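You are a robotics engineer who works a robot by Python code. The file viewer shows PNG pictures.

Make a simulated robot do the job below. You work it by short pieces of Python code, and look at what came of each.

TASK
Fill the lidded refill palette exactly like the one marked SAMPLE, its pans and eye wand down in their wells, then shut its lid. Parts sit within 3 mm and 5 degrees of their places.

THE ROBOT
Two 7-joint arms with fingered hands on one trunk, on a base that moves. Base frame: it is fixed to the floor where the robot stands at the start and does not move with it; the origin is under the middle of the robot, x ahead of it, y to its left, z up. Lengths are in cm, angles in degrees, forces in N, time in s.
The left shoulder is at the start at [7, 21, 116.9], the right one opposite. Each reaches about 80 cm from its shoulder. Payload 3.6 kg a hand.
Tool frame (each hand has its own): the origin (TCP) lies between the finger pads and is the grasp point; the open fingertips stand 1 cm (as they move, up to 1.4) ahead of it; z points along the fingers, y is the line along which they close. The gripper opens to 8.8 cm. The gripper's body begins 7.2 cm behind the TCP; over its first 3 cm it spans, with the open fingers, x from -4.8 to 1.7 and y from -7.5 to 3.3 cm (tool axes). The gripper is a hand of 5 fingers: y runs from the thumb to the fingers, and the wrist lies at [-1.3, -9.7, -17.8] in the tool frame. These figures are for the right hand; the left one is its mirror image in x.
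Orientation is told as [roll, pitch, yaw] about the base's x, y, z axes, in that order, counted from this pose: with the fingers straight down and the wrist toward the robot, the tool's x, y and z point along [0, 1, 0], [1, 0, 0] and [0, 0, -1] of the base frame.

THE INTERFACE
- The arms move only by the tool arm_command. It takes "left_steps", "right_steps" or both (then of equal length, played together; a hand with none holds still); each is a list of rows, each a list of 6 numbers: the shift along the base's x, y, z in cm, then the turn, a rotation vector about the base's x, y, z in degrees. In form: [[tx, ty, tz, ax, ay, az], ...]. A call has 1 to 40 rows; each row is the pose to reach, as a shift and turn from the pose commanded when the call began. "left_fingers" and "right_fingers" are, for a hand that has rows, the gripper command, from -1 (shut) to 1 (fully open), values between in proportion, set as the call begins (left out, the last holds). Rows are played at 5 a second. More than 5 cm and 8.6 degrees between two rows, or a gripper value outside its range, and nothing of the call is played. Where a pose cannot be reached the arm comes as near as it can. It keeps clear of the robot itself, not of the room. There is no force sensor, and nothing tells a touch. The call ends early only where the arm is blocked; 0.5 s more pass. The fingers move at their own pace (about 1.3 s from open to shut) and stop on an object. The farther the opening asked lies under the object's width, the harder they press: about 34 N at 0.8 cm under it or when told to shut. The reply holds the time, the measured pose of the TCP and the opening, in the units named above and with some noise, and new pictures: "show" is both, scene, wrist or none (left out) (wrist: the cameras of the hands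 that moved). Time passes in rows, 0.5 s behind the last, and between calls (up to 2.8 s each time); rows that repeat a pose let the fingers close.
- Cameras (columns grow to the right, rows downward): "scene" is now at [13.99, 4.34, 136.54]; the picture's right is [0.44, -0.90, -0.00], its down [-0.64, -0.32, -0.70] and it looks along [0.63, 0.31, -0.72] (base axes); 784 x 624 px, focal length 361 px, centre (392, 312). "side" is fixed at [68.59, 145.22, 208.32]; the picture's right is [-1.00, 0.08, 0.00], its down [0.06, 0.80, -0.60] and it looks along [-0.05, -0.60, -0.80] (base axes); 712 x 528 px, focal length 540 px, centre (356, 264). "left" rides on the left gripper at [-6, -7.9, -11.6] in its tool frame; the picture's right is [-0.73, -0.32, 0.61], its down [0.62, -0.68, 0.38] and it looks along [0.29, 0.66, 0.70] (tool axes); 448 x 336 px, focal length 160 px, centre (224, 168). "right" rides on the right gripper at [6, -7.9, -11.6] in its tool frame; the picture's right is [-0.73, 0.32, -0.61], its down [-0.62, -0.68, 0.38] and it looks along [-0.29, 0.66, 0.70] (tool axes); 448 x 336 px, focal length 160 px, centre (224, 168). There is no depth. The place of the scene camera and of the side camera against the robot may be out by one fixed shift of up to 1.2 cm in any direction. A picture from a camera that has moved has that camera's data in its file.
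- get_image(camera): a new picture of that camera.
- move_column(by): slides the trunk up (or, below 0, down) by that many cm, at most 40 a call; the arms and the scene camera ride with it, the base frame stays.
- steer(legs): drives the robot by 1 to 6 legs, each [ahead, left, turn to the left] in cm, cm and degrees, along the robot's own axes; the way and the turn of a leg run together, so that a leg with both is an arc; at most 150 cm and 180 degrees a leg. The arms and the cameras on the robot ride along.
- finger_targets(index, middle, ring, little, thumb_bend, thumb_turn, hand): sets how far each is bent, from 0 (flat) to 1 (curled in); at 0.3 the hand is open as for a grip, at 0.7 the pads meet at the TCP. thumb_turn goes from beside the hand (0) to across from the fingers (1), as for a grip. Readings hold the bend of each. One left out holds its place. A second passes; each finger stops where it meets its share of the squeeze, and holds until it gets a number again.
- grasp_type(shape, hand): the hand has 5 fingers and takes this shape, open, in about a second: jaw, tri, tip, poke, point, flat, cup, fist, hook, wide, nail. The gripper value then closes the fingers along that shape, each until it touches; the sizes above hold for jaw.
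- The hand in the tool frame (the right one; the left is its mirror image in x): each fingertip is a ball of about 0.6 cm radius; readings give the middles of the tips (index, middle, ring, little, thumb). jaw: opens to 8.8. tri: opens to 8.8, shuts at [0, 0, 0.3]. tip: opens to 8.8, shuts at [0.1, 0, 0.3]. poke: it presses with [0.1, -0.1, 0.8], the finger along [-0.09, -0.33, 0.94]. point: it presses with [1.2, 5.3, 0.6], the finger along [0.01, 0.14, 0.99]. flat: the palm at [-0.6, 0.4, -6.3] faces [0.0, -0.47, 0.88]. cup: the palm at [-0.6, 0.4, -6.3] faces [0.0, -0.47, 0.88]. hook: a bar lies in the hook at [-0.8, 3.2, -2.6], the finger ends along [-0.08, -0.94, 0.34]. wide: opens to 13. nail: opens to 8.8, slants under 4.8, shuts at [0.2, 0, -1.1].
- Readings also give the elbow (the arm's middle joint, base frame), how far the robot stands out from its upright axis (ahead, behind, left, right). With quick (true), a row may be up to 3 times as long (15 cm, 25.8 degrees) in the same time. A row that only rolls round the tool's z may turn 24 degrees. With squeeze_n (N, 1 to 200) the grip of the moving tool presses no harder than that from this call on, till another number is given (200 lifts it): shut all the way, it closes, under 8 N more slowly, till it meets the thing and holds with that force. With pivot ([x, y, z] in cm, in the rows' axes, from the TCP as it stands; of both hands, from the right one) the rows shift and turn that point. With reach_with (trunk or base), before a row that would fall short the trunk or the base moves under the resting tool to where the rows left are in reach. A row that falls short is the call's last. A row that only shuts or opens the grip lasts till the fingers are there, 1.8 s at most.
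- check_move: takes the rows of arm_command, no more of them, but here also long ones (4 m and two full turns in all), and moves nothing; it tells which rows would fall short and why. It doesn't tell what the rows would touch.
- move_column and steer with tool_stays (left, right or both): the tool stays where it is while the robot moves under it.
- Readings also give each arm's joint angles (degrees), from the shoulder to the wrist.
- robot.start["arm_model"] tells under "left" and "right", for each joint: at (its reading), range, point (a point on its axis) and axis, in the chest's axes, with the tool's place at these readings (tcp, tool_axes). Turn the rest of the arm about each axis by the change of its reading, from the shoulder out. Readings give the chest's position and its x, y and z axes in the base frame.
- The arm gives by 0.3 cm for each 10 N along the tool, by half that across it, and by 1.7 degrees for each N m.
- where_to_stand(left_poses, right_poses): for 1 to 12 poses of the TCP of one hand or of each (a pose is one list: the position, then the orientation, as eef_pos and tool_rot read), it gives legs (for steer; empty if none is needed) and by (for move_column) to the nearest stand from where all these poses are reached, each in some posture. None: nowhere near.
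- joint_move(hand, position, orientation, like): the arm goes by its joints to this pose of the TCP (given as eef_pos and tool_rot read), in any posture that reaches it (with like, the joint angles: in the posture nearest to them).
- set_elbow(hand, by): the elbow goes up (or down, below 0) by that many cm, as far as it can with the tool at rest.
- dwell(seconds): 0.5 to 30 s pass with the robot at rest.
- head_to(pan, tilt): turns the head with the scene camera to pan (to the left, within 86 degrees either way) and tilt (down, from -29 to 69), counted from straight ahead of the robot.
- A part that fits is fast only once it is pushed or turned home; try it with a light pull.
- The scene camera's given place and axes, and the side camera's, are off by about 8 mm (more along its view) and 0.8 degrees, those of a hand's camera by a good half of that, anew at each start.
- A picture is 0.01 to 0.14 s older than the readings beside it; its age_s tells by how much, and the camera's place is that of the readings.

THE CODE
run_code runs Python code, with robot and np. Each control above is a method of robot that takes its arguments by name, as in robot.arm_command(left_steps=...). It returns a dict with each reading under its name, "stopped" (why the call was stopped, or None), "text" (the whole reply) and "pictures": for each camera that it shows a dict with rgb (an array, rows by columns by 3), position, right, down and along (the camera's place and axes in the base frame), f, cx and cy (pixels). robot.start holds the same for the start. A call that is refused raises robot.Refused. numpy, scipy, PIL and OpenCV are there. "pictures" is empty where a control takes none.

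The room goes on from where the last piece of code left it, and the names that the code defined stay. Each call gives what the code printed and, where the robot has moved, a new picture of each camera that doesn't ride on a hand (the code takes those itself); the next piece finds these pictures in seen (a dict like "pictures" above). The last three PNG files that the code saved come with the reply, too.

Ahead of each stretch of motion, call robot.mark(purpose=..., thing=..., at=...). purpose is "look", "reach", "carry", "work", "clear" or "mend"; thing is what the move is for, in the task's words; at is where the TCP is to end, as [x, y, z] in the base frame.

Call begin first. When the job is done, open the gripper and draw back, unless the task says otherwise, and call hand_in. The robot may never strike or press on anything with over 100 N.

Request:
begin()

```text
The code runs in /workdir/runs/start0.
time_s: 0.0
left_eef_pos: [43.23, 29.7, 106.68]
left_tool_rot: [0.0, 0.0, 0.1]
left_width: 8.78
left_shape: jaw
left_bend: [0.3, 0.3, 0.3, 0.3, 0.3, 0.97]
left_fingertips: [[-0.49, 4.85, 0.26], [0.9, 4.98, 0.35], [2.3, 5.0, 0.0], [3.65, 4.81, -1.54], [-0.02, -5.01, 0.07]]
left_joint angles: [74.1, 82.5, -55.9, 133.2, 72.7, -80.8, 50.1]
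left_elbow: [13.37, 51.18, 116.84]
right_eef_pos: [51.1, -12.37, 108.85]
right_tool_rot: [0.0, 0.1, 0.1]
right_width: 8.75
right_shape: jaw
right_bend: [0.3, 0.3, 0.3, 0.3, 0.3, 0.97]
right_fingertips: [[0.5, 4.83, 0.23], [-0.95, 5.01, 0.29], [-2.26, 4.99, -0.01], [-3.6, 4.86, -1.66], [0.02, -5.02, 0.12]]
right_joint angles: [110.2, 44.6, -94.8, 117.0, -108.5, 80.9, -105.6]
right_elbow: [29.26, -40.23, 124.67]
trunk travel left (down, up): [-70.5, 23.5]
robot x, y, heading: [0.05, 0.07, 0.1]
stands out: [57.4, 26.7, 58.1, 46.8]
chest position: [0.32, 0.07, 116.74]
chest axes: [[1.0, 0.0, -0.0023], [0.0, 1.0, -0.0006], [0.0023, 0.0006, 1.0]]
head pan, tilt: [26.2, 45.6]
at 0 s; pictures: scene, side
```

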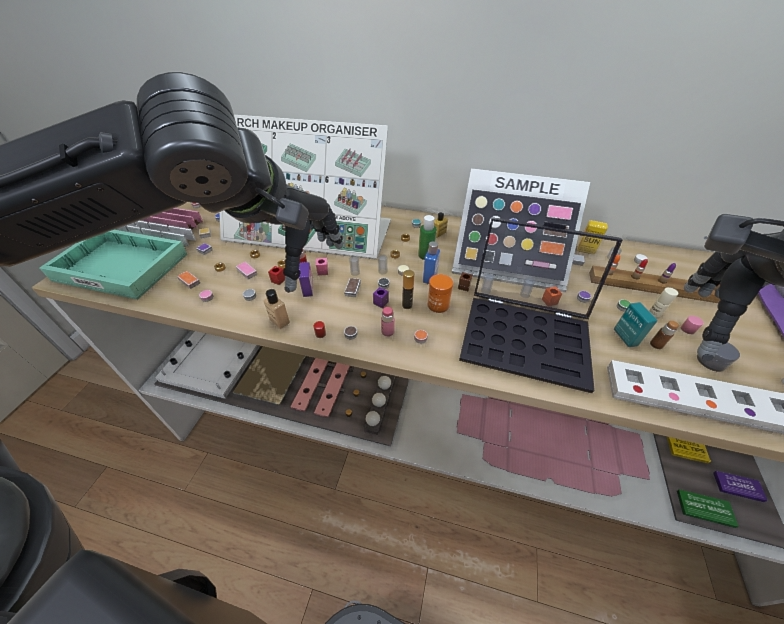

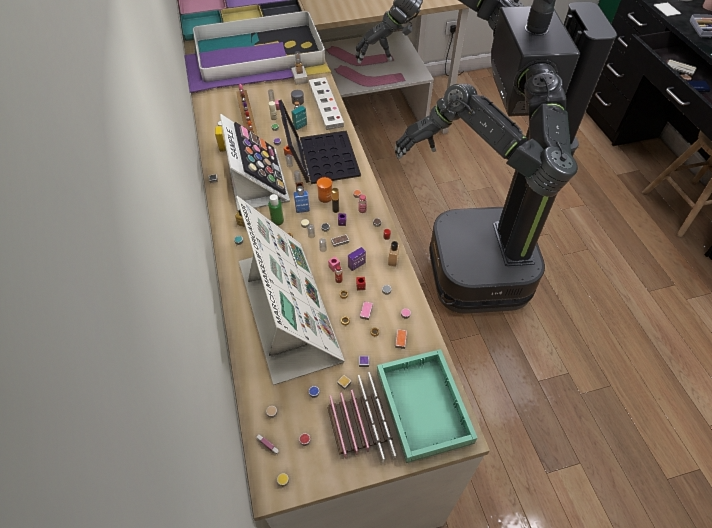

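```python
from PIL import Image
import cv2, json
def crop(p, box, s, name):
    rgb = p['rgb'] if isinstance(p,dict) else p
    im = Image.fromarray(rgb.astype(np.uint8)).crop(box)
    im = im.resize((int(im.width*s), int(im.height*s)), Image.LANCZOS)
    im.save(name)
print(robot.start.keys())
for k,v in robot.start.items():
    if k not in('pictures','text'): print(k, v)
P0 = robot.start['pictures']
for k,p in P0.items():
    print(k, {a:b for a,b in p.items() if a!='rgb'})
crop(P0['scene'],(440,160,660,400),4.5,'a.png')
crop(P0['scene'],(140,180,460,380),4,'b.png')
crop(P0['side'],(180,60,500,520),2.7,'c.png')
```

```text
dict_keys(['stopped', 'text', 'time_s', 'left_eef_pos', 'left_tool_rot', 'left_width', 'left_shape', 'left_bend', 'left_fingertips', 'left_joint angles', 'left_elbow', 'right_eef_pos', 'right_tool_rot', 'right_width', 'right_shape', 'right_bend', 'right_fingertips', 'right_joint angles', 'right_elbow', 'trunk travel left (down, up)', 'robot x, y, heading', 'stands out', 'chest position', 'chest axes', 'head pan, tilt', 'pictures', 'arm_model'])
stopped None
time_s 0.0
left_eef_pos [43.23, 29.7, 106.68]
left_tool_rot [0.0, 0.0, 0.1]
left_width 8.78
left_shape jaw
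left_bend [0.3, 0.3, 0.3, 0.3, 0.3, 0.97]
left_fingertips [[-0.49, 4.85, 0.26], [0.9, 4.98, 0.35], [2.3, 5.0, 0.0], [3.65, 4.81, -1.54], [-0.02, -5.01, 0.07]]
left_joint angles [74.1, 82.5, -55.9, 133.2, 72.7, -80.8, 50.1]
left_elbow [13.37, 51.18, 116.84]
right_eef_pos [51.1, -12.37, 108.85]
right_tool_rot [0.0, 0.1, 0.1]
right_width 8.75
right_shape jaw
right_bend [0.3, 0.3, 0.3, 0.3, 0.3, 0.97]
right_fingertips [[0.5, 4.83, 0.23], [-0.95, 5.01, 0.29], [-2.26, 4.99, -0.01], [-3.6, 4.86, -1.66], [0.02, -5.02, 0.12]]
right_joint angles [110.2, 44.6, -94.8, 117.0, -108.5, 80.9, -105.6]
right_elbow [29.26, -40.23, 124.67]
trunk travel left (down, up) [-70.5, 23.5]
robot x, y, heading [0.05, 0.07, 0.1]
stands out [57.4, 26.7, 58.1, 46.8]
chest position [0.32, 0.07, 116.74]
chest axes [[1.0, 0.0, -0.0023], [0.0, 1.0, -0.0006], [0.0023, 0.0006, 1.0]]
head pan, tilt [26.2, 45.6]
arm_model {'left': {'at': [74.1, 82.52, -55.91, 133.24, 72.69, -80.76, 50.14], 'range': [[-66.0, 170.0], [-23.0, 147.0], [-147.0, 147.0], [2.0, 144.0], [-164.0, 164.0], [-81.0, 81.0], [-172.0, 172.0]], 'point': [[6.73, 14.16, 0.04], [6.73, 20.95, 0.04], [7.88, 30.08, -0.28], [13.31, 51.06, -0.1], [21.06, 45.88, 2.82], [32.96, 30.87, 7.86], [36.28, 30.87, 3.48]], 'axis': [[0.0, -1.0, -0.0006], [0.2717, -0.0006, 0.9624], [-0.1253, -0.9915, 0.0347], [0.3098, -0.0723, -0.9481], [-0.6008, 0.7579, -0.2541], [-0.6113, -0.6405, -0.4648], [-0.6048, -0.0006, 0.7964]], 'slides': [False, False, False, False, False, False, False], 'tcp': [42.71, 29.62, -9.89], 'tool_axes': [[0.0, 1.0, 0.0008], [1.0, 0.0, 0.0038], [0.0038, 0.0008, -1.0]]}, 'right': {'at': [110.19, 44.58, -94.76, 117.0, -108.46, 80.92, -105.59], 'range': [[-66.0, 170.0], [-23.0, 147.0], [-147.0, 147.0], [2.0, 144.0], [-164.0, 164.0], [-81.0, 81.0], [-172.0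, 172.0]], 'point': [[6.73, -14.31, 0.02], [6.73, -21.1, 0.02], [12.87, -27.57, 2.29], [29.21, -40.58, 8.07], [34.71, -32.6, 9.26], [40.79, -13.76, 9.96], [44.11, -13.76, 5.58]], 'axis': [[0.0, -1.0, -0.0006], [0.3472, 0.0006, -0.9378], [0.6679, -0.7021, 0.2469], [-0.2915, 0.0584, 0.9548], [0.3069, 0.9511, 0.0355], [-0.7671, 0.2693, -0.5823], [0.6047, 0.0005, -0.7964]], 'slides': [False, False, False, False, False, False, False], 'tcp': [50.54, -12.49, -7.78], 'tool_axes': [[0.0001, 1.0, 0.0007], [1.0, -0.0001, 0.0036], [0.0036, 0.0007, -1.0]]}}
scene {'position': array([ 13.99,   4.34, 136.54]), 'right': array([ 4.407e-01, -8.976e-01, -4.000e-04]), 'down': array([-0.6425, -0.3151, -0.6984]), 'along': array([ 0.6268,  0.3081, -0.7157]), 'f': 360.7, 'cx': 392.0, 'cy': 312.0, 'age_s': 0.045}
right {'position': array([ 43.2 ,  -6.5 , 120.49]), 'right': array([ 0.3241, -0.7262,  0.6063]), 'down': array([-0.6819, -0.6236, -0.3822]), 'along': array([ 0.6557, -0.2895, -0.6973]), 'f': 160.5, 'cx': 224.0, 'cy': 168.0, 'age_s': 0.035}
left {'position': array([ 35.46,  23.78, 118.46]), 'right': array([-0.324 , -0.7259, -0.6067]), 'down': array([-0.6811,  0.6241, -0.383 ]), 'along': array([ 0.6566,  0.2891, -0.6967]), 'f': 160.5, 'cx': 224.0, 'cy': 168.0, 'age_s': 0.024}
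side {'position': array([ 68.59, 145.22, 208.32]), 'right': array([-0.9968,  0.0804,  0.    ]), 'down': array([ 0.0645,  0.7993, -0.5974]), 'along': array([-0.048 , -0.5955, -0.8019]), 'f': 539.8, 'cx': 356.0, 'cy': 264.0, 'age_s': 0.085}
at 0 s; pictures: a.png, b.png, c.png
```

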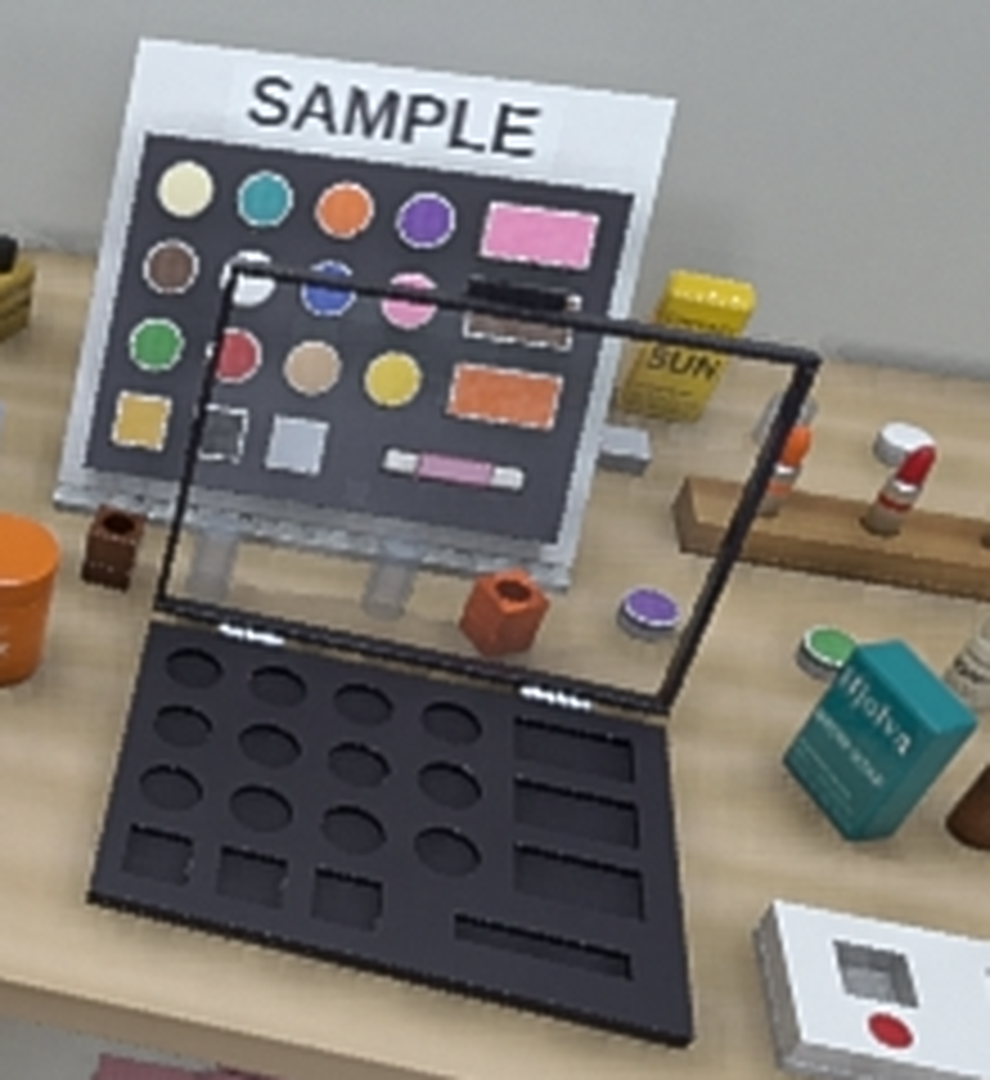

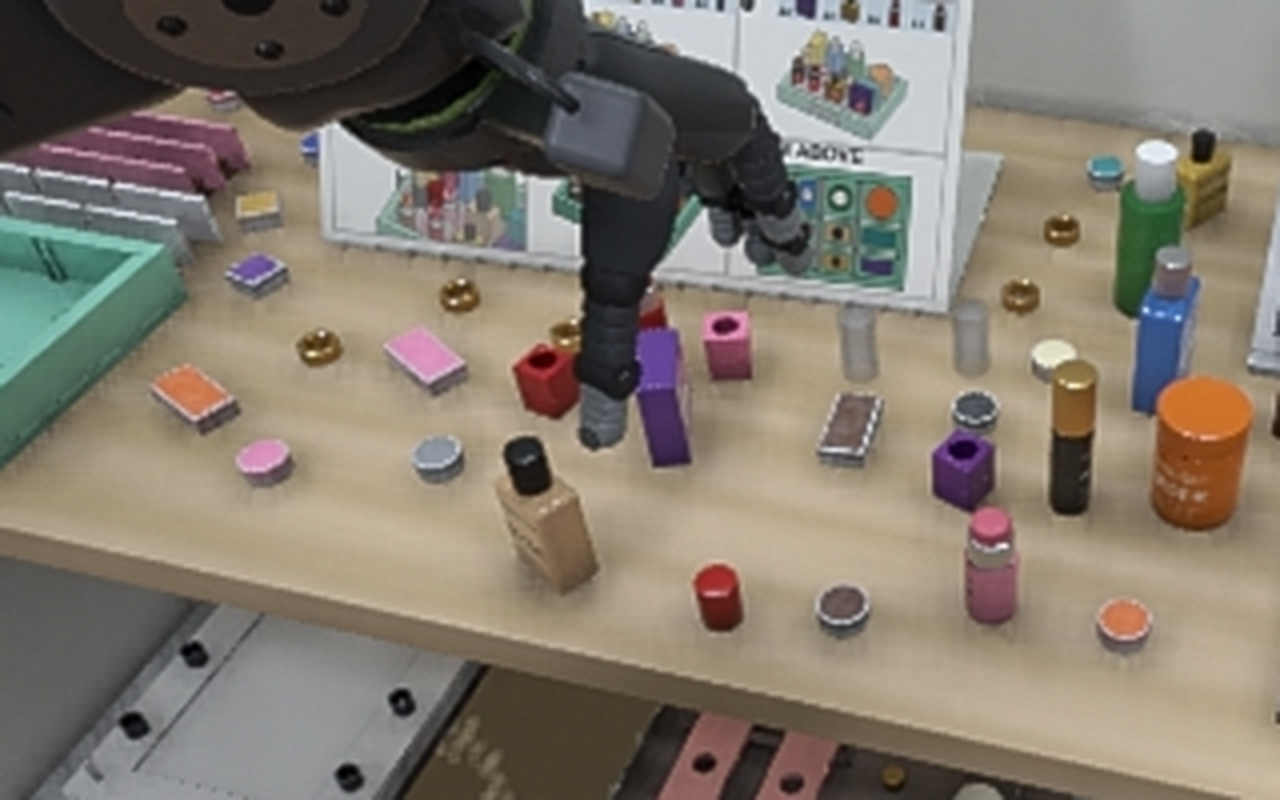

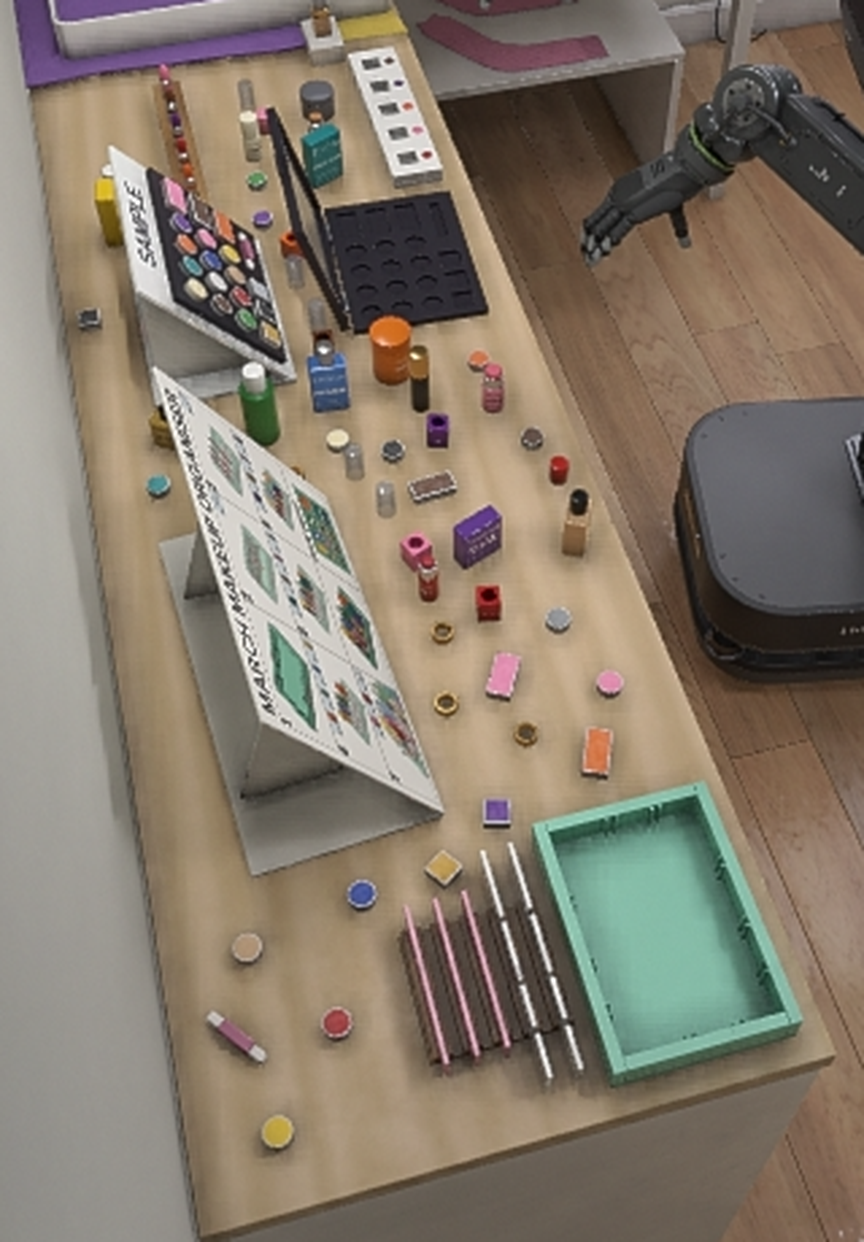

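```python
def ray(p,u,v):
    d = np.array(p['along'])+ (u-p['cx'])/p['f']*np.array(p['right']) + (v-p['cy'])/p['f']*np.array(p['down'])
    return np.array(p['position'],float), d/np.linalg.norm(d)
def hit(p,u,v,z):
    o,d = ray(p,u,v); return o+d*(z-o[2])/d[2]
def proj(p,X):
    X=np.array(X,float)-np.array(p['position'])
    a=X@np.array(p['along'])
    return np.stack([p['cx']+p['f']*(X@np.array(p['right']))/a, p['cy']+p['f']*(X@np.array(p['down']))/a],-1)
def tri(obs):
    A=np.zeros((3,3));b=np.zeros(3)
    R=[ray(*o) for o in obs]
    for o,d in R:
        M=np.eye(3)-np.outer(d,d);A+=M;b+=M@o
    X=np.linalg.solve(A,b)
    return X,[float(np.linalg.norm(np.cross(X-o,d))) for o,d in R]
sc,sd=P0['scene'],P0['side']
def fa(x,y): return 440+x/4.5,160+y/4.5
def fb(x,y): return 140+x/4,180+y/4
def fc(x,y): return 180+x/2.7,60+y/2.7
for n,a,c in [('orange',fb(1124,620),fc(478,358)),('brown',fb(843,603),fc(531,437)),('pink',fb(264,456),fc(610,682)),('grey',fb(438,453),fc(558,618)),('purple',fa(648,608),fc(262,218)),('green',fa(828,646),fc(257,179)),('teal',fb(1106,167),fc(158,484)),('gold',fb(258,204),fc(443,867))]:
    print(n,*tri([(sc,*a),(sd,*c)]))
crop(P0['left'],(0,0,448,336),2.5,'a.png')
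crop(P0['right'],(0,0,448,336),2.5,'b.png')
```

```text
orange [58.8266966 20.5498244 80.5787804] [0.8174438205087962, 0.8174438205087834]
brown [53.69265025 33.91708561 80.56252209] [0.6890738454079268, 0.6890738454079357]
pink [48.84994739 68.40835795 81.17199604] [0.25709906141601213, 0.2570990614160216]
grey [53.32610233 59.95419536 81.01435265] [0.39598079000707365, 0.39598079000705483]
purple [85.0811627  -7.50092983 80.91027322] [1.0926086759118945, 1.0926086759119233]
green [ 85.77853086 -15.4733176   81.05649201] [1.160405629405367, 1.160405629405406]
teal [96.39760704 37.81471173 81.23383174] [0.7851392843989196, 0.7851392843989162]
gold [67.10189722 87.48165056 81.61823138] [0.1619931205050757, 0.161993120505071]
at 0 s; pictures: a.png, b.png
```

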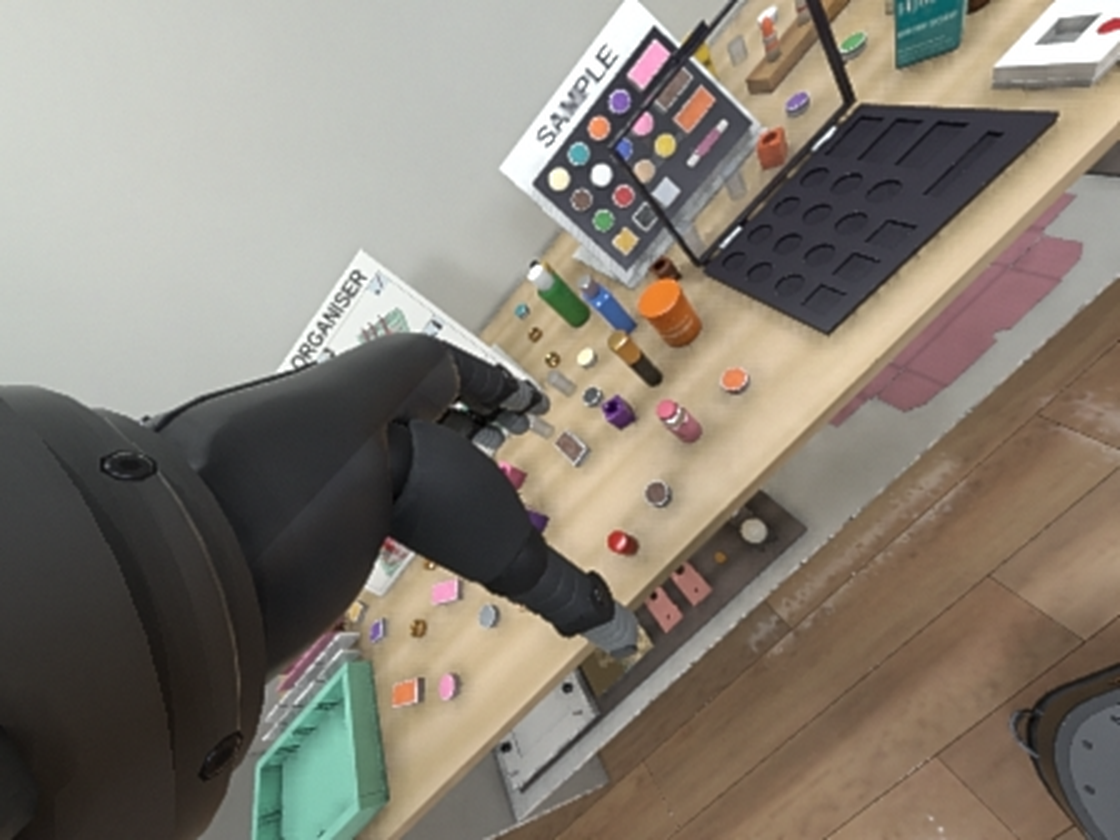

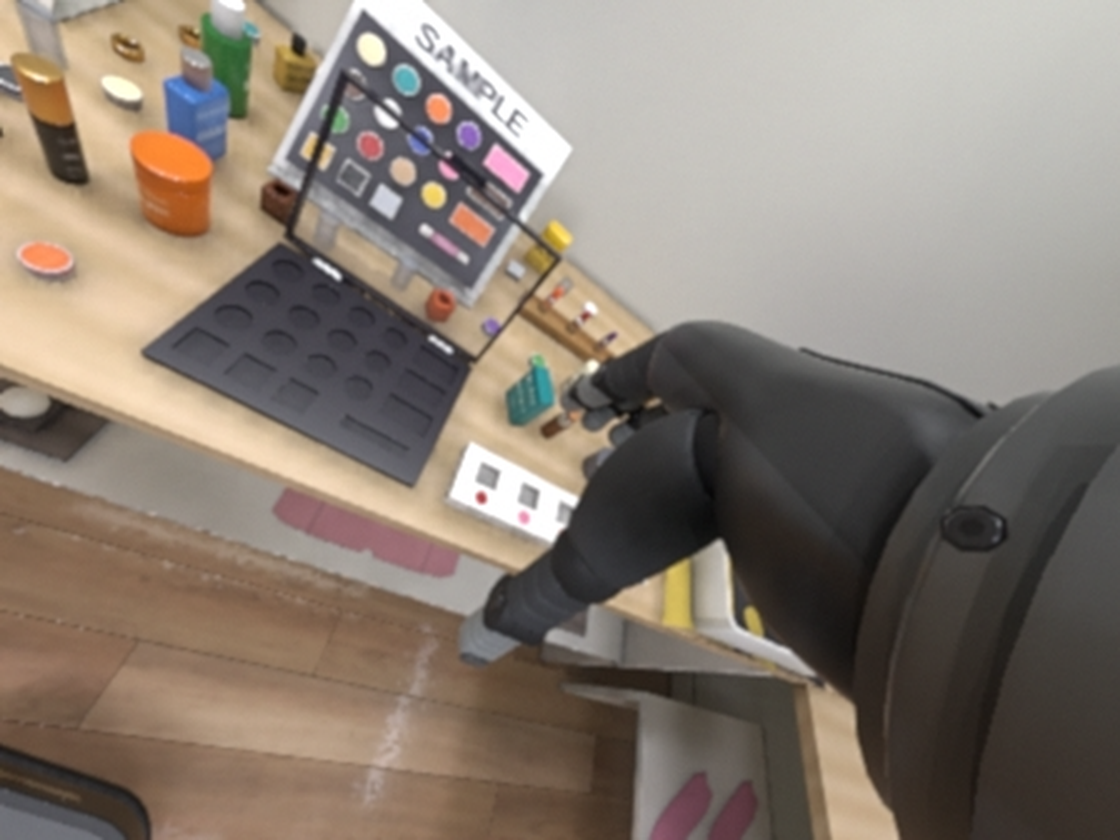

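```python
from PIL import ImageDraw
def ortho(p,z,x0,x1,y0,y1,s,name=None,grid=10,interp=cv2.INTER_CUBIC):
    # image: up = +x, left = +y
    H=int((x1-x0)*s);W=int((y1-y0)*s)
    xs=x1-(np.arange(H)+.5)/s; ys=y1-(np.arange(W)+.5)/s
    X=np.stack(np.broadcast_arrays(xs[:,None],ys[None,:],z),-1)
    uv=proj(p,X).astype(np.float32)-0.5
    im=cv2.remap(p['rgb'].astype(np.uint8),uv[...,0],uv[...,1],interp)
    if name:
        I=Image.fromarray(im);D=ImageDraw.Draw(I)
        if grid:
            for x in np.arange(np.ceil(x0/grid)*grid,x1,grid):
                D.line([(0,(x1-x)*s),(12,(x1-x)*s)],fill=(255,0,0));D.text((14,(x1-x)*s-5),f'{x:g}',fill=(255,0,0))
                for y in np.arange(np.ceil(y0/grid)*grid,y1,grid):
                    D.ellipse([(y1-y)*s-1,(x1-x)*s-1,(y1-y)*s+1,(x1-x)*s+1],fill=(255,0,0))
            for y in np.arange(np.ceil(y0/grid)*grid,y1,grid):
                D.line([((y1-y)*s,0),((y1-y)*s,12)],fill=(255,0,0));D.text(((y1-y)*s+2,12),f'{y:g}',fill=(255,0,0))
        I.save(name)
    return im
def avg(cam,n=6):
    ps=[robot.get_image(camera=cam) for _ in range(n)]
    ps=[q['pictures'][cam] for q in ps]
    p=dict(ps[0]); p['rgb']=np.clip(np.mean([q['rgb'] for q in ps],0)+.5,0,255).astype(np.uint8)
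    for k in('position','right','down','along'): p[k]=np.mean([q[k] for q in ps],0)
    p['spread']=np.std([q['position'] for q in ps],0)
    return p
r=robot.get_image(camera='scene'); print(r['text'])
sc=avg('scene');sd=avg('side'); print(sc['spread'])
r=robot.get_image(camera='scene'); print(r['text'])
ortho(sd,81,30,115,-45,125,9,'a.png')
ortho(sc,81,30,115,-45,125,9,'b.png')
```

```text
taken
[0. 0. 0.]
taken
at 0 s; pictures: a.png, b.png
```

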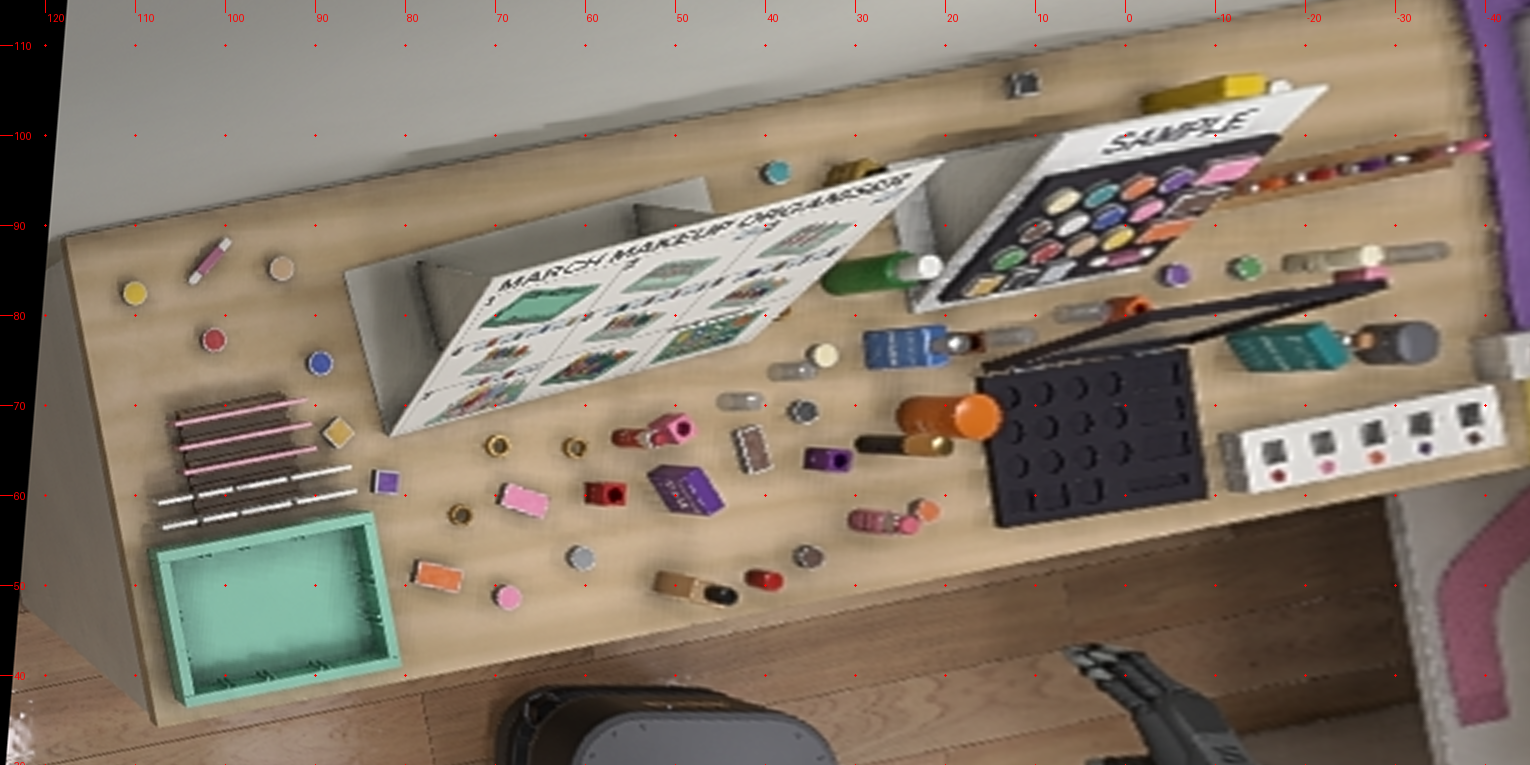

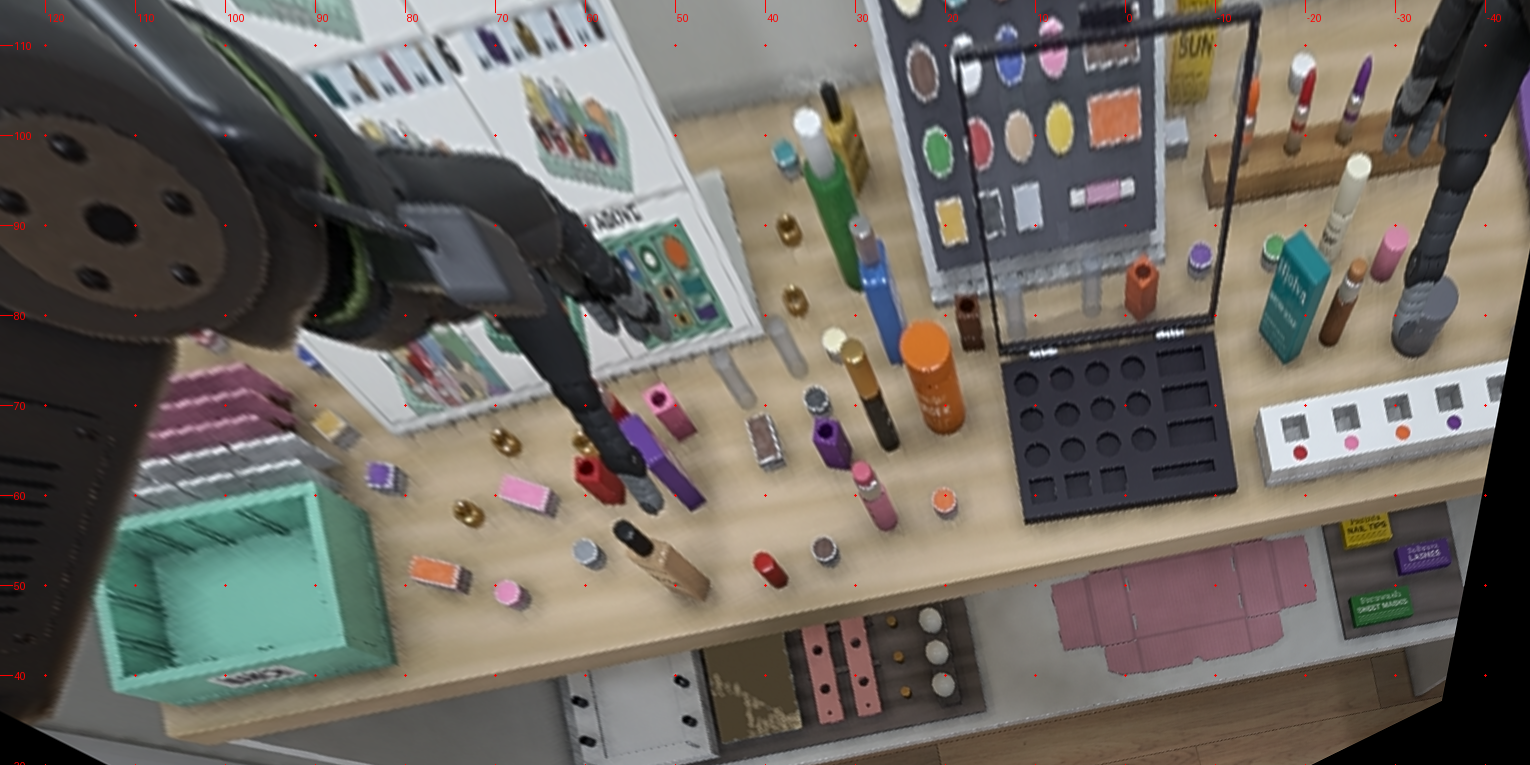

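```python
sc=avg('scene',12);sd=avg('side',12);lf=avg('left',12);rt=avg('right',12)
def zoom(p,box,s,name,step=10):
    rgb = p['rgb'] if isinstance(p,dict) else p
    im = Image.fromarray(rgb.astype(np.uint8)).crop(box)
    im = im.resize((int(im.width*s), int(im.height*s)), Image.BICUBIC)
    D=ImageDraw.Draw(im)
    if step:
        for u in range(int(np.ceil(box[0]/step))*step,box[2],step):
            D.line([((u-box[0])*s,0),((u-box[0])*s,8)],fill=(255,0,0));D.text(((u-box[0])*s+2,8),str(u),fill=(255,0,0))
        for v in range(int(np.ceil(box[1]/step))*step,box[3],step):
            D.line([(0,(v-box[1])*s),(8,(v-box[1])*s)],fill=(255,0,0));D.text((10,(v-box[1])*s-5),str(v),fill=(255,0,0))
    if name: im.save(name)
    return im
zoom(sd,(190,80,370,260),6,'a.png')
zoom(sc,(380,160,720,400),4,'b.png')
zoom(sd,(210,200,420,400),5,'c.png')
```

```text
at 0 s; pictures: a.png, b.png, c.png
```

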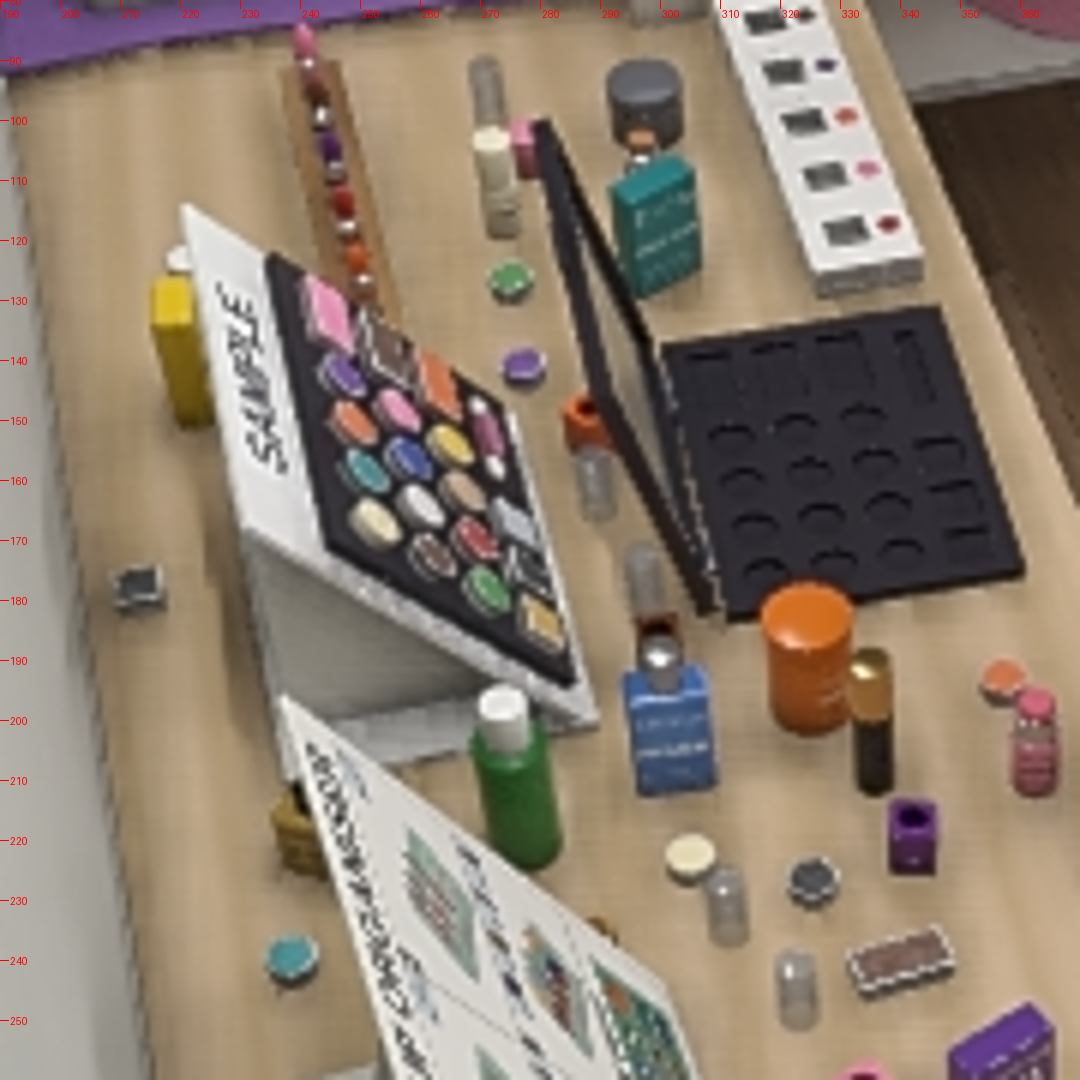

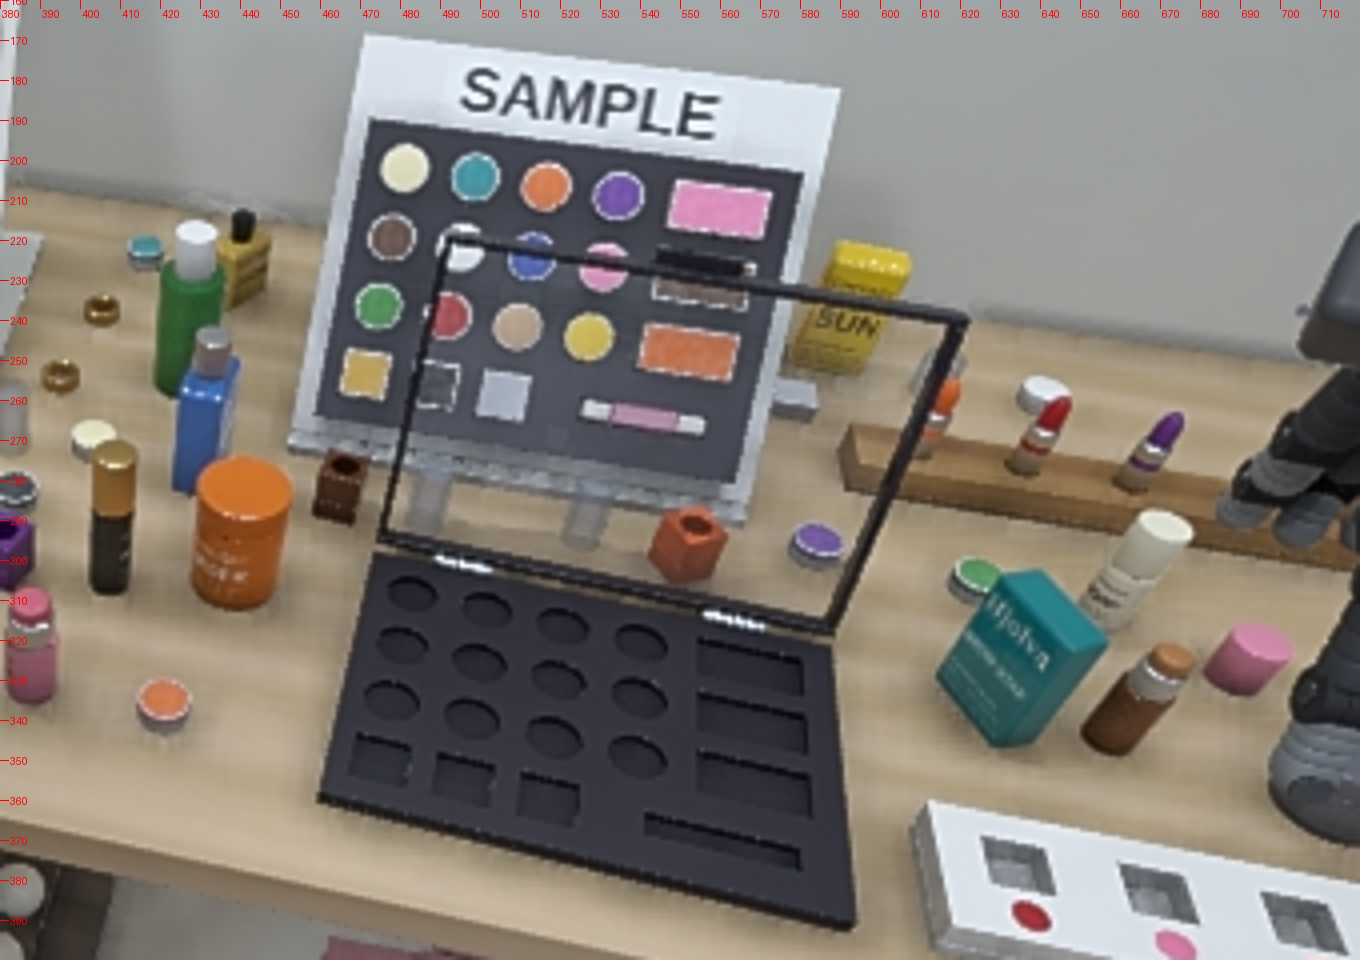

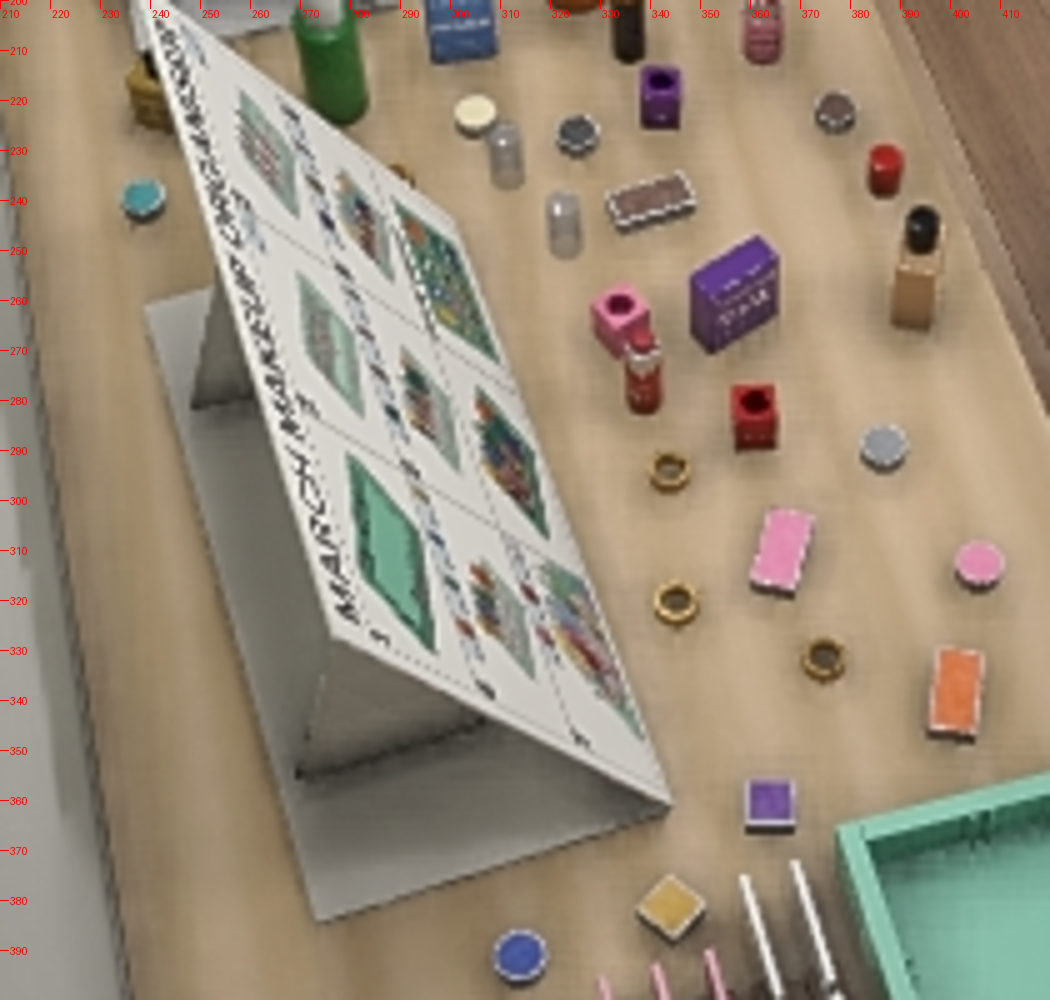

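```python
from scipy.optimize import least_squares
from scipy.spatial.transform import Rotation as Rot
def camR(p): 
    R=np.array([p['right'],p['down'],p['along']],float).T
    U,_,Vt=np.linalg.svd(R); return U@Vt
def corr(p,c):
    R=camR(p); q=dict(p)
    q['position']=np.array(p['position'],float)+R@c[:3]
    R2=R@Rot.from_rotvec(np.radians(c[3:6])).as_matrix()
    q['right'],q['down'],q['along']=R2.T
    return q
VIEWS={'sc0':('scene',sc),'sd0':('side',sd),'lf0':('left',lf),'rt0':('right',rt)}
OBS=[]
def addobs(view,d,x0=0,y0=0,s=1,w=1):
    for k,(x,y) in d.items(): OBS.append((view,k,x0+x/s,y0+y/s,w))
addobs('sc0',dict(sTL=(365,34),sTR=(841,89),sBL=(288,445),s_cream=(405,167),s_teal=(475,177),s_orange=(546,186),s_purple=(618,195),s_brown=(391,237),s_green=(378,305),s_yellow=(589,336),s_tan=(517,326),s_gold=(366,374),s_silver=(504,394),s_rpink=(719,209),s_rorange=(689,352),pFL=(319,793),pFR=(855,920),pBL=(375,553),pBR=(833,645),lTL=(446,236),lTR=(968,315),orange=(164,700),cream=(94,434),teal=(146,247),purple=(816,539),green=(977,575),silver=(795,392)),380,160,4)
addobs('sc0',dict(brown=(843,603),pink=(264,456),grey=(438,453),gold=(258,204),rpink=(424,353),rorange=(191,391),rbrown=(851,423),sqpurple=(256,268),char_r=(975,407),mBL=(322,238),mBR=(948,311)),140,180,4)
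addobs('sd0',dict(sTL=(247,527),sTR=(185,203),sBL=(600,722),s_cream=(376,521),s_teal=(365,469),s_orange=(354,421),s_purple=(342,372),s_brown=(434,553),s_green=(487,588),s_yellow=(450,444),s_tan=(462,490),s_gold=(541,620),s_silver=(513,520),s_rpink=(330,313),s_rorange=(438,383),pFL=(1025,568),pFR=(938,308),pBL=(728,612),pBR=(662,345),lTR=(540,120),orange=(1003,678),cream=(690,855),teal=(292,956),purple=(523,364),green=(510,278),mTR=(283,694)),190,80,6)
addobs('sd0',dict(brown=(835,108),pink=(979,563),grey=(883,445),gold=(671,906),rpink=(783,548),rorange=(956,691),rbrown=(651,198),sqpurple=(770,802),char_r=(577,132),mBL=(671,803),mBR=(452,218)),210,200,5)
addobs('sc0',dict(mTR=(388.5,125)))
addobs('lf0',dict(sTL=(499,168),s_cream=(558,179),s_teal=(579,154),s_orange=(599,127),s_purple=(620,100),s_brown=(581,200),s_green=(603,220),s_yellow=(666,146),s_gold=(625,241),s_silver=(667,191),s_rpink=(648,64),s_rorange=(695,109),pFL=(828,329),pFR=(1058,113),pBL=(704,268),pBR=(856,103),orange=(734,378),cream=(585,356),teal=(522,310),purple=(797,101),green=(852,42),brown=(657,491),grey=(488,615),pink=(447,686),rpink=(445,591),rorange=(405,692),rbrown=(570,446),mTR=(361,250),lTL=(610,148)),0,0,2.5)
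addobs('rt0',dict(sTR=(571,149),s_cream=(371,48),s_teal=(405,79),s_orange=(438,108),s_purple=(469,136),s_yellow=(433,195),s_tan=(403,171),s_silver=(386,201),s_rpink=(507,167),s_rorange=(471,224),pFL=(142,351),pFR=(414,482),pBL=(283,243),pBR=(473,364),orange=(46,257),cream=(122,89),purple=(491,326),silver=(515,267),lTL=(344,72),lTR=(559,257)),0,0,2.5)
CAMS=['scene','side','left','right']
CAL={c:np.zeros(6) for c in CAMS}
PRI={'scene':[.8,.8,1.2,.6,.6,.6],'side':[.8,.8,1.2,.6,.6,.6],'left':[.3,.3,.4,.35,.35,.35],'right':[.3,.3,.4,.35,.35,.35]}
def ba(verbose=True):
    names=sorted({o[1] for o in OBS if sum(q[1]==o[1] for q in OBS)>1})
    X0=[tri([(corr(VIEWS[o[0]][1],CAL[VIEWS[o[0]][0]]),o[2],o[3]) for o in OBS if o[1]==n])[0] for n in names]
    ix={n:i for i,n in enumerate(names)}
    byv={v:[o for o in OBS if o[0]==v and o[1] in ix] for v in VIEWS}
    def f(x):
        C={c:x[6*i:6*i+6] for i,c in enumerate(CAMS)};X=x[24:].reshape(-1,3);r=[]
        for v,os_ in byv.items():
            if not os_: continue
            p=corr(VIEWS[v][1],C[VIEWS[v][0]])
            r.append(((proj(p,X[[ix[o[1]] for o in os_]])-np.array([o[2:4] for o in os_]))*np.array([o[4] for o in os_])[:,None]/0.3).ravel())
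        for c in CAMS: r.append(C[c]/np.array(PRI[c]))
        return np.concatenate(r)
    s=least_squares(f,np.concatenate([CAL[c] for c in CAMS]+X0),loss='soft_l1')
    cov=np.linalg.inv(s.jac.T@s.jac)
    for i,c in enumerate(CAMS):
        CAL[c]=s.x[6*i:6*i+6]; print(c,CAL[c].round(2),np.sqrt(np.diag(cov))[6*i:6*i+6].round(2))
    print('rms px',np.sqrt(np.mean(s.fun[:-24]**2))*.3)
    return {n:s.x[24+3*i:27+3*i] for n,i in ix.items()}
PT=ba()
for k,v in PT.items(): print(k,v.round(2))
```

```text
scene [-0.52  0.31  1.69  0.13  0.34 -0.04] [0.33 0.32 0.36 0.26 0.24 0.23]
side [-0.51 -0.11  0.24  0.39 -0.09 -0.52] [0.7  0.64 1.08 0.22 0.24 0.29]
left [ 0.08  0.21 -0.18 -0.11 -0.21 -0.28] [0.24 0.29 0.3  0.26 0.23 0.23]
right [ 0.21 -0.13  0.07 -0.11 -0.06  0.38] [0.32 0.27 0.31 0.25 0.25 0.25]
rms px 0.2230455711577445
brown [53.87 33.14 81.29]
char_r [70.06 34.03 81.26]
cream [76.38 31.98 81.26]
gold [67.3  86.22 81.32]
green [ 86.52 -15.59  81.22]
grey [53.58 58.77 81.22]
lTL [79.47 14.87 97.49]
lTR [82.87 -8.27 97.73]
mBL [66.83 80.25 80.77]
mBR [77.95 39.92 80.71]
mTR [ 92.42  43.93 106.57]
orange [59.04 20.26 81.25]
pBL [74.13 13.9  81.03]
pBR [77.88 -9.03 80.99]
pFL [57.18 11.56 81.01]
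pFR [ 60.79 -11.52  80.95]
pink [49.14 67.07 81.33]
purple [85.61 -7.54 81.22]
rbrown [65.75 39.69 81.26]
rorange [51.39 74.96 81.33]
rpink [59.89 65.34 81.35]
sBL [81.14 21.49 80.71]
sTL [96.65 24.57 98.81]
sTR [101.65  -0.92  98.75]
s_brown [88.66 19.27 91.28]
s_cream [91.23 19.78 94.27]
s_gold [83.82 18.27 85.22]
s_green [86.31 18.8  88.27]
s_orange [92.66 12.07 94.26]
s_purple [93.49  8.16 94.23]
s_rorange [89.44  2.08 88.25]
s_rpink [94.45  3.08 94.25]
s_silver [85.33 10.57 85.3 ]
s_tan [87.83 11.11 88.21]
s_teal [91.88 15.92 94.25]
s_yellow [88.59  7.28 88.16]
silver [98.47 -4.87 81.75]
sqpurple [61.84 80.78 81.33]
teal [96.67 37.35 81.19]
at 0 s; pictures: none, as the robot has not moved
```

```python
import time
zoom(sd,(380,0,640,330),3.5,'a.png',20)
zoom(sc,(0,280,784,624),1.8,'b.png',20)
def C(v): return corr(VIEWS[v][1],CAL[VIEWS[v][0]])
print('shelf ball', tri([(C('sc0'),384.5,383),(C('lf0'),752/2.5,531/2.5),(C('rt0'),25/2.5,402/2.5)]))
print('mat corner', tri([(C('sc0'),391,444),(C('lf0'),807/2.5,527/2.5),(C('rt0'),66/2.5,460/2.5)]))
for n,uv in dict(charsq=(190+139/6,80+582/6),blue=(210+520/5,200+954/5),red=fc(337,1022),tan=fc(247,947),yellow=fc(277,1131),wandA=fc(212,1016),wandB=fc(262,1057)).items():
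    PT[n]=hit(C('sd0'),*uv,81.25); print(n,PT[n].round(2))
PT['white']=hit(C('sc0'),380+1043/4,160+390/4,81.25);print(PT['white'], hit(C('sc0'),380+795/4,160+392/4,81.25))
for uv in [fc(833,1055),fc(200,1238),fc(440,130),fc(28,92)]: print(hit(C('sd0'),*uv,80.3).round(2))
```

```text
shelf ball (array([55.50503156, 27.81988375, 57.07392708]), [3.9568208707354686, 3.603623565240503, 3.659611817866862])
mat corner (array([54.36844353, 24.42751042, 37.24172895]), [0.11072714853886827, 0.12649453784622294, 0.2295187269638509])
charsq [106.73   9.54  81.25]
blue [74.98 88.24 81.25]
red [ 77.46 100.13  81.25]
tan [85.47 92.7  81.25]
yellow [ 82.62 108.99  81.25]
wandA [88.4  98.82 81.25]
wandB [ 83.97 102.72  81.25]
[106.21862132 -18.71620714  81.25      ] [99.21148128 -4.97109246 81.25      ]
[ 34.4  105.76  80.3 ]
[ 88.86 116.66  80.3 ]
[ 61.14 -25.76  80.3 ]
[119.83 -38.47  80.3 ]
at 0 s; pictures: a.png, b.png
```

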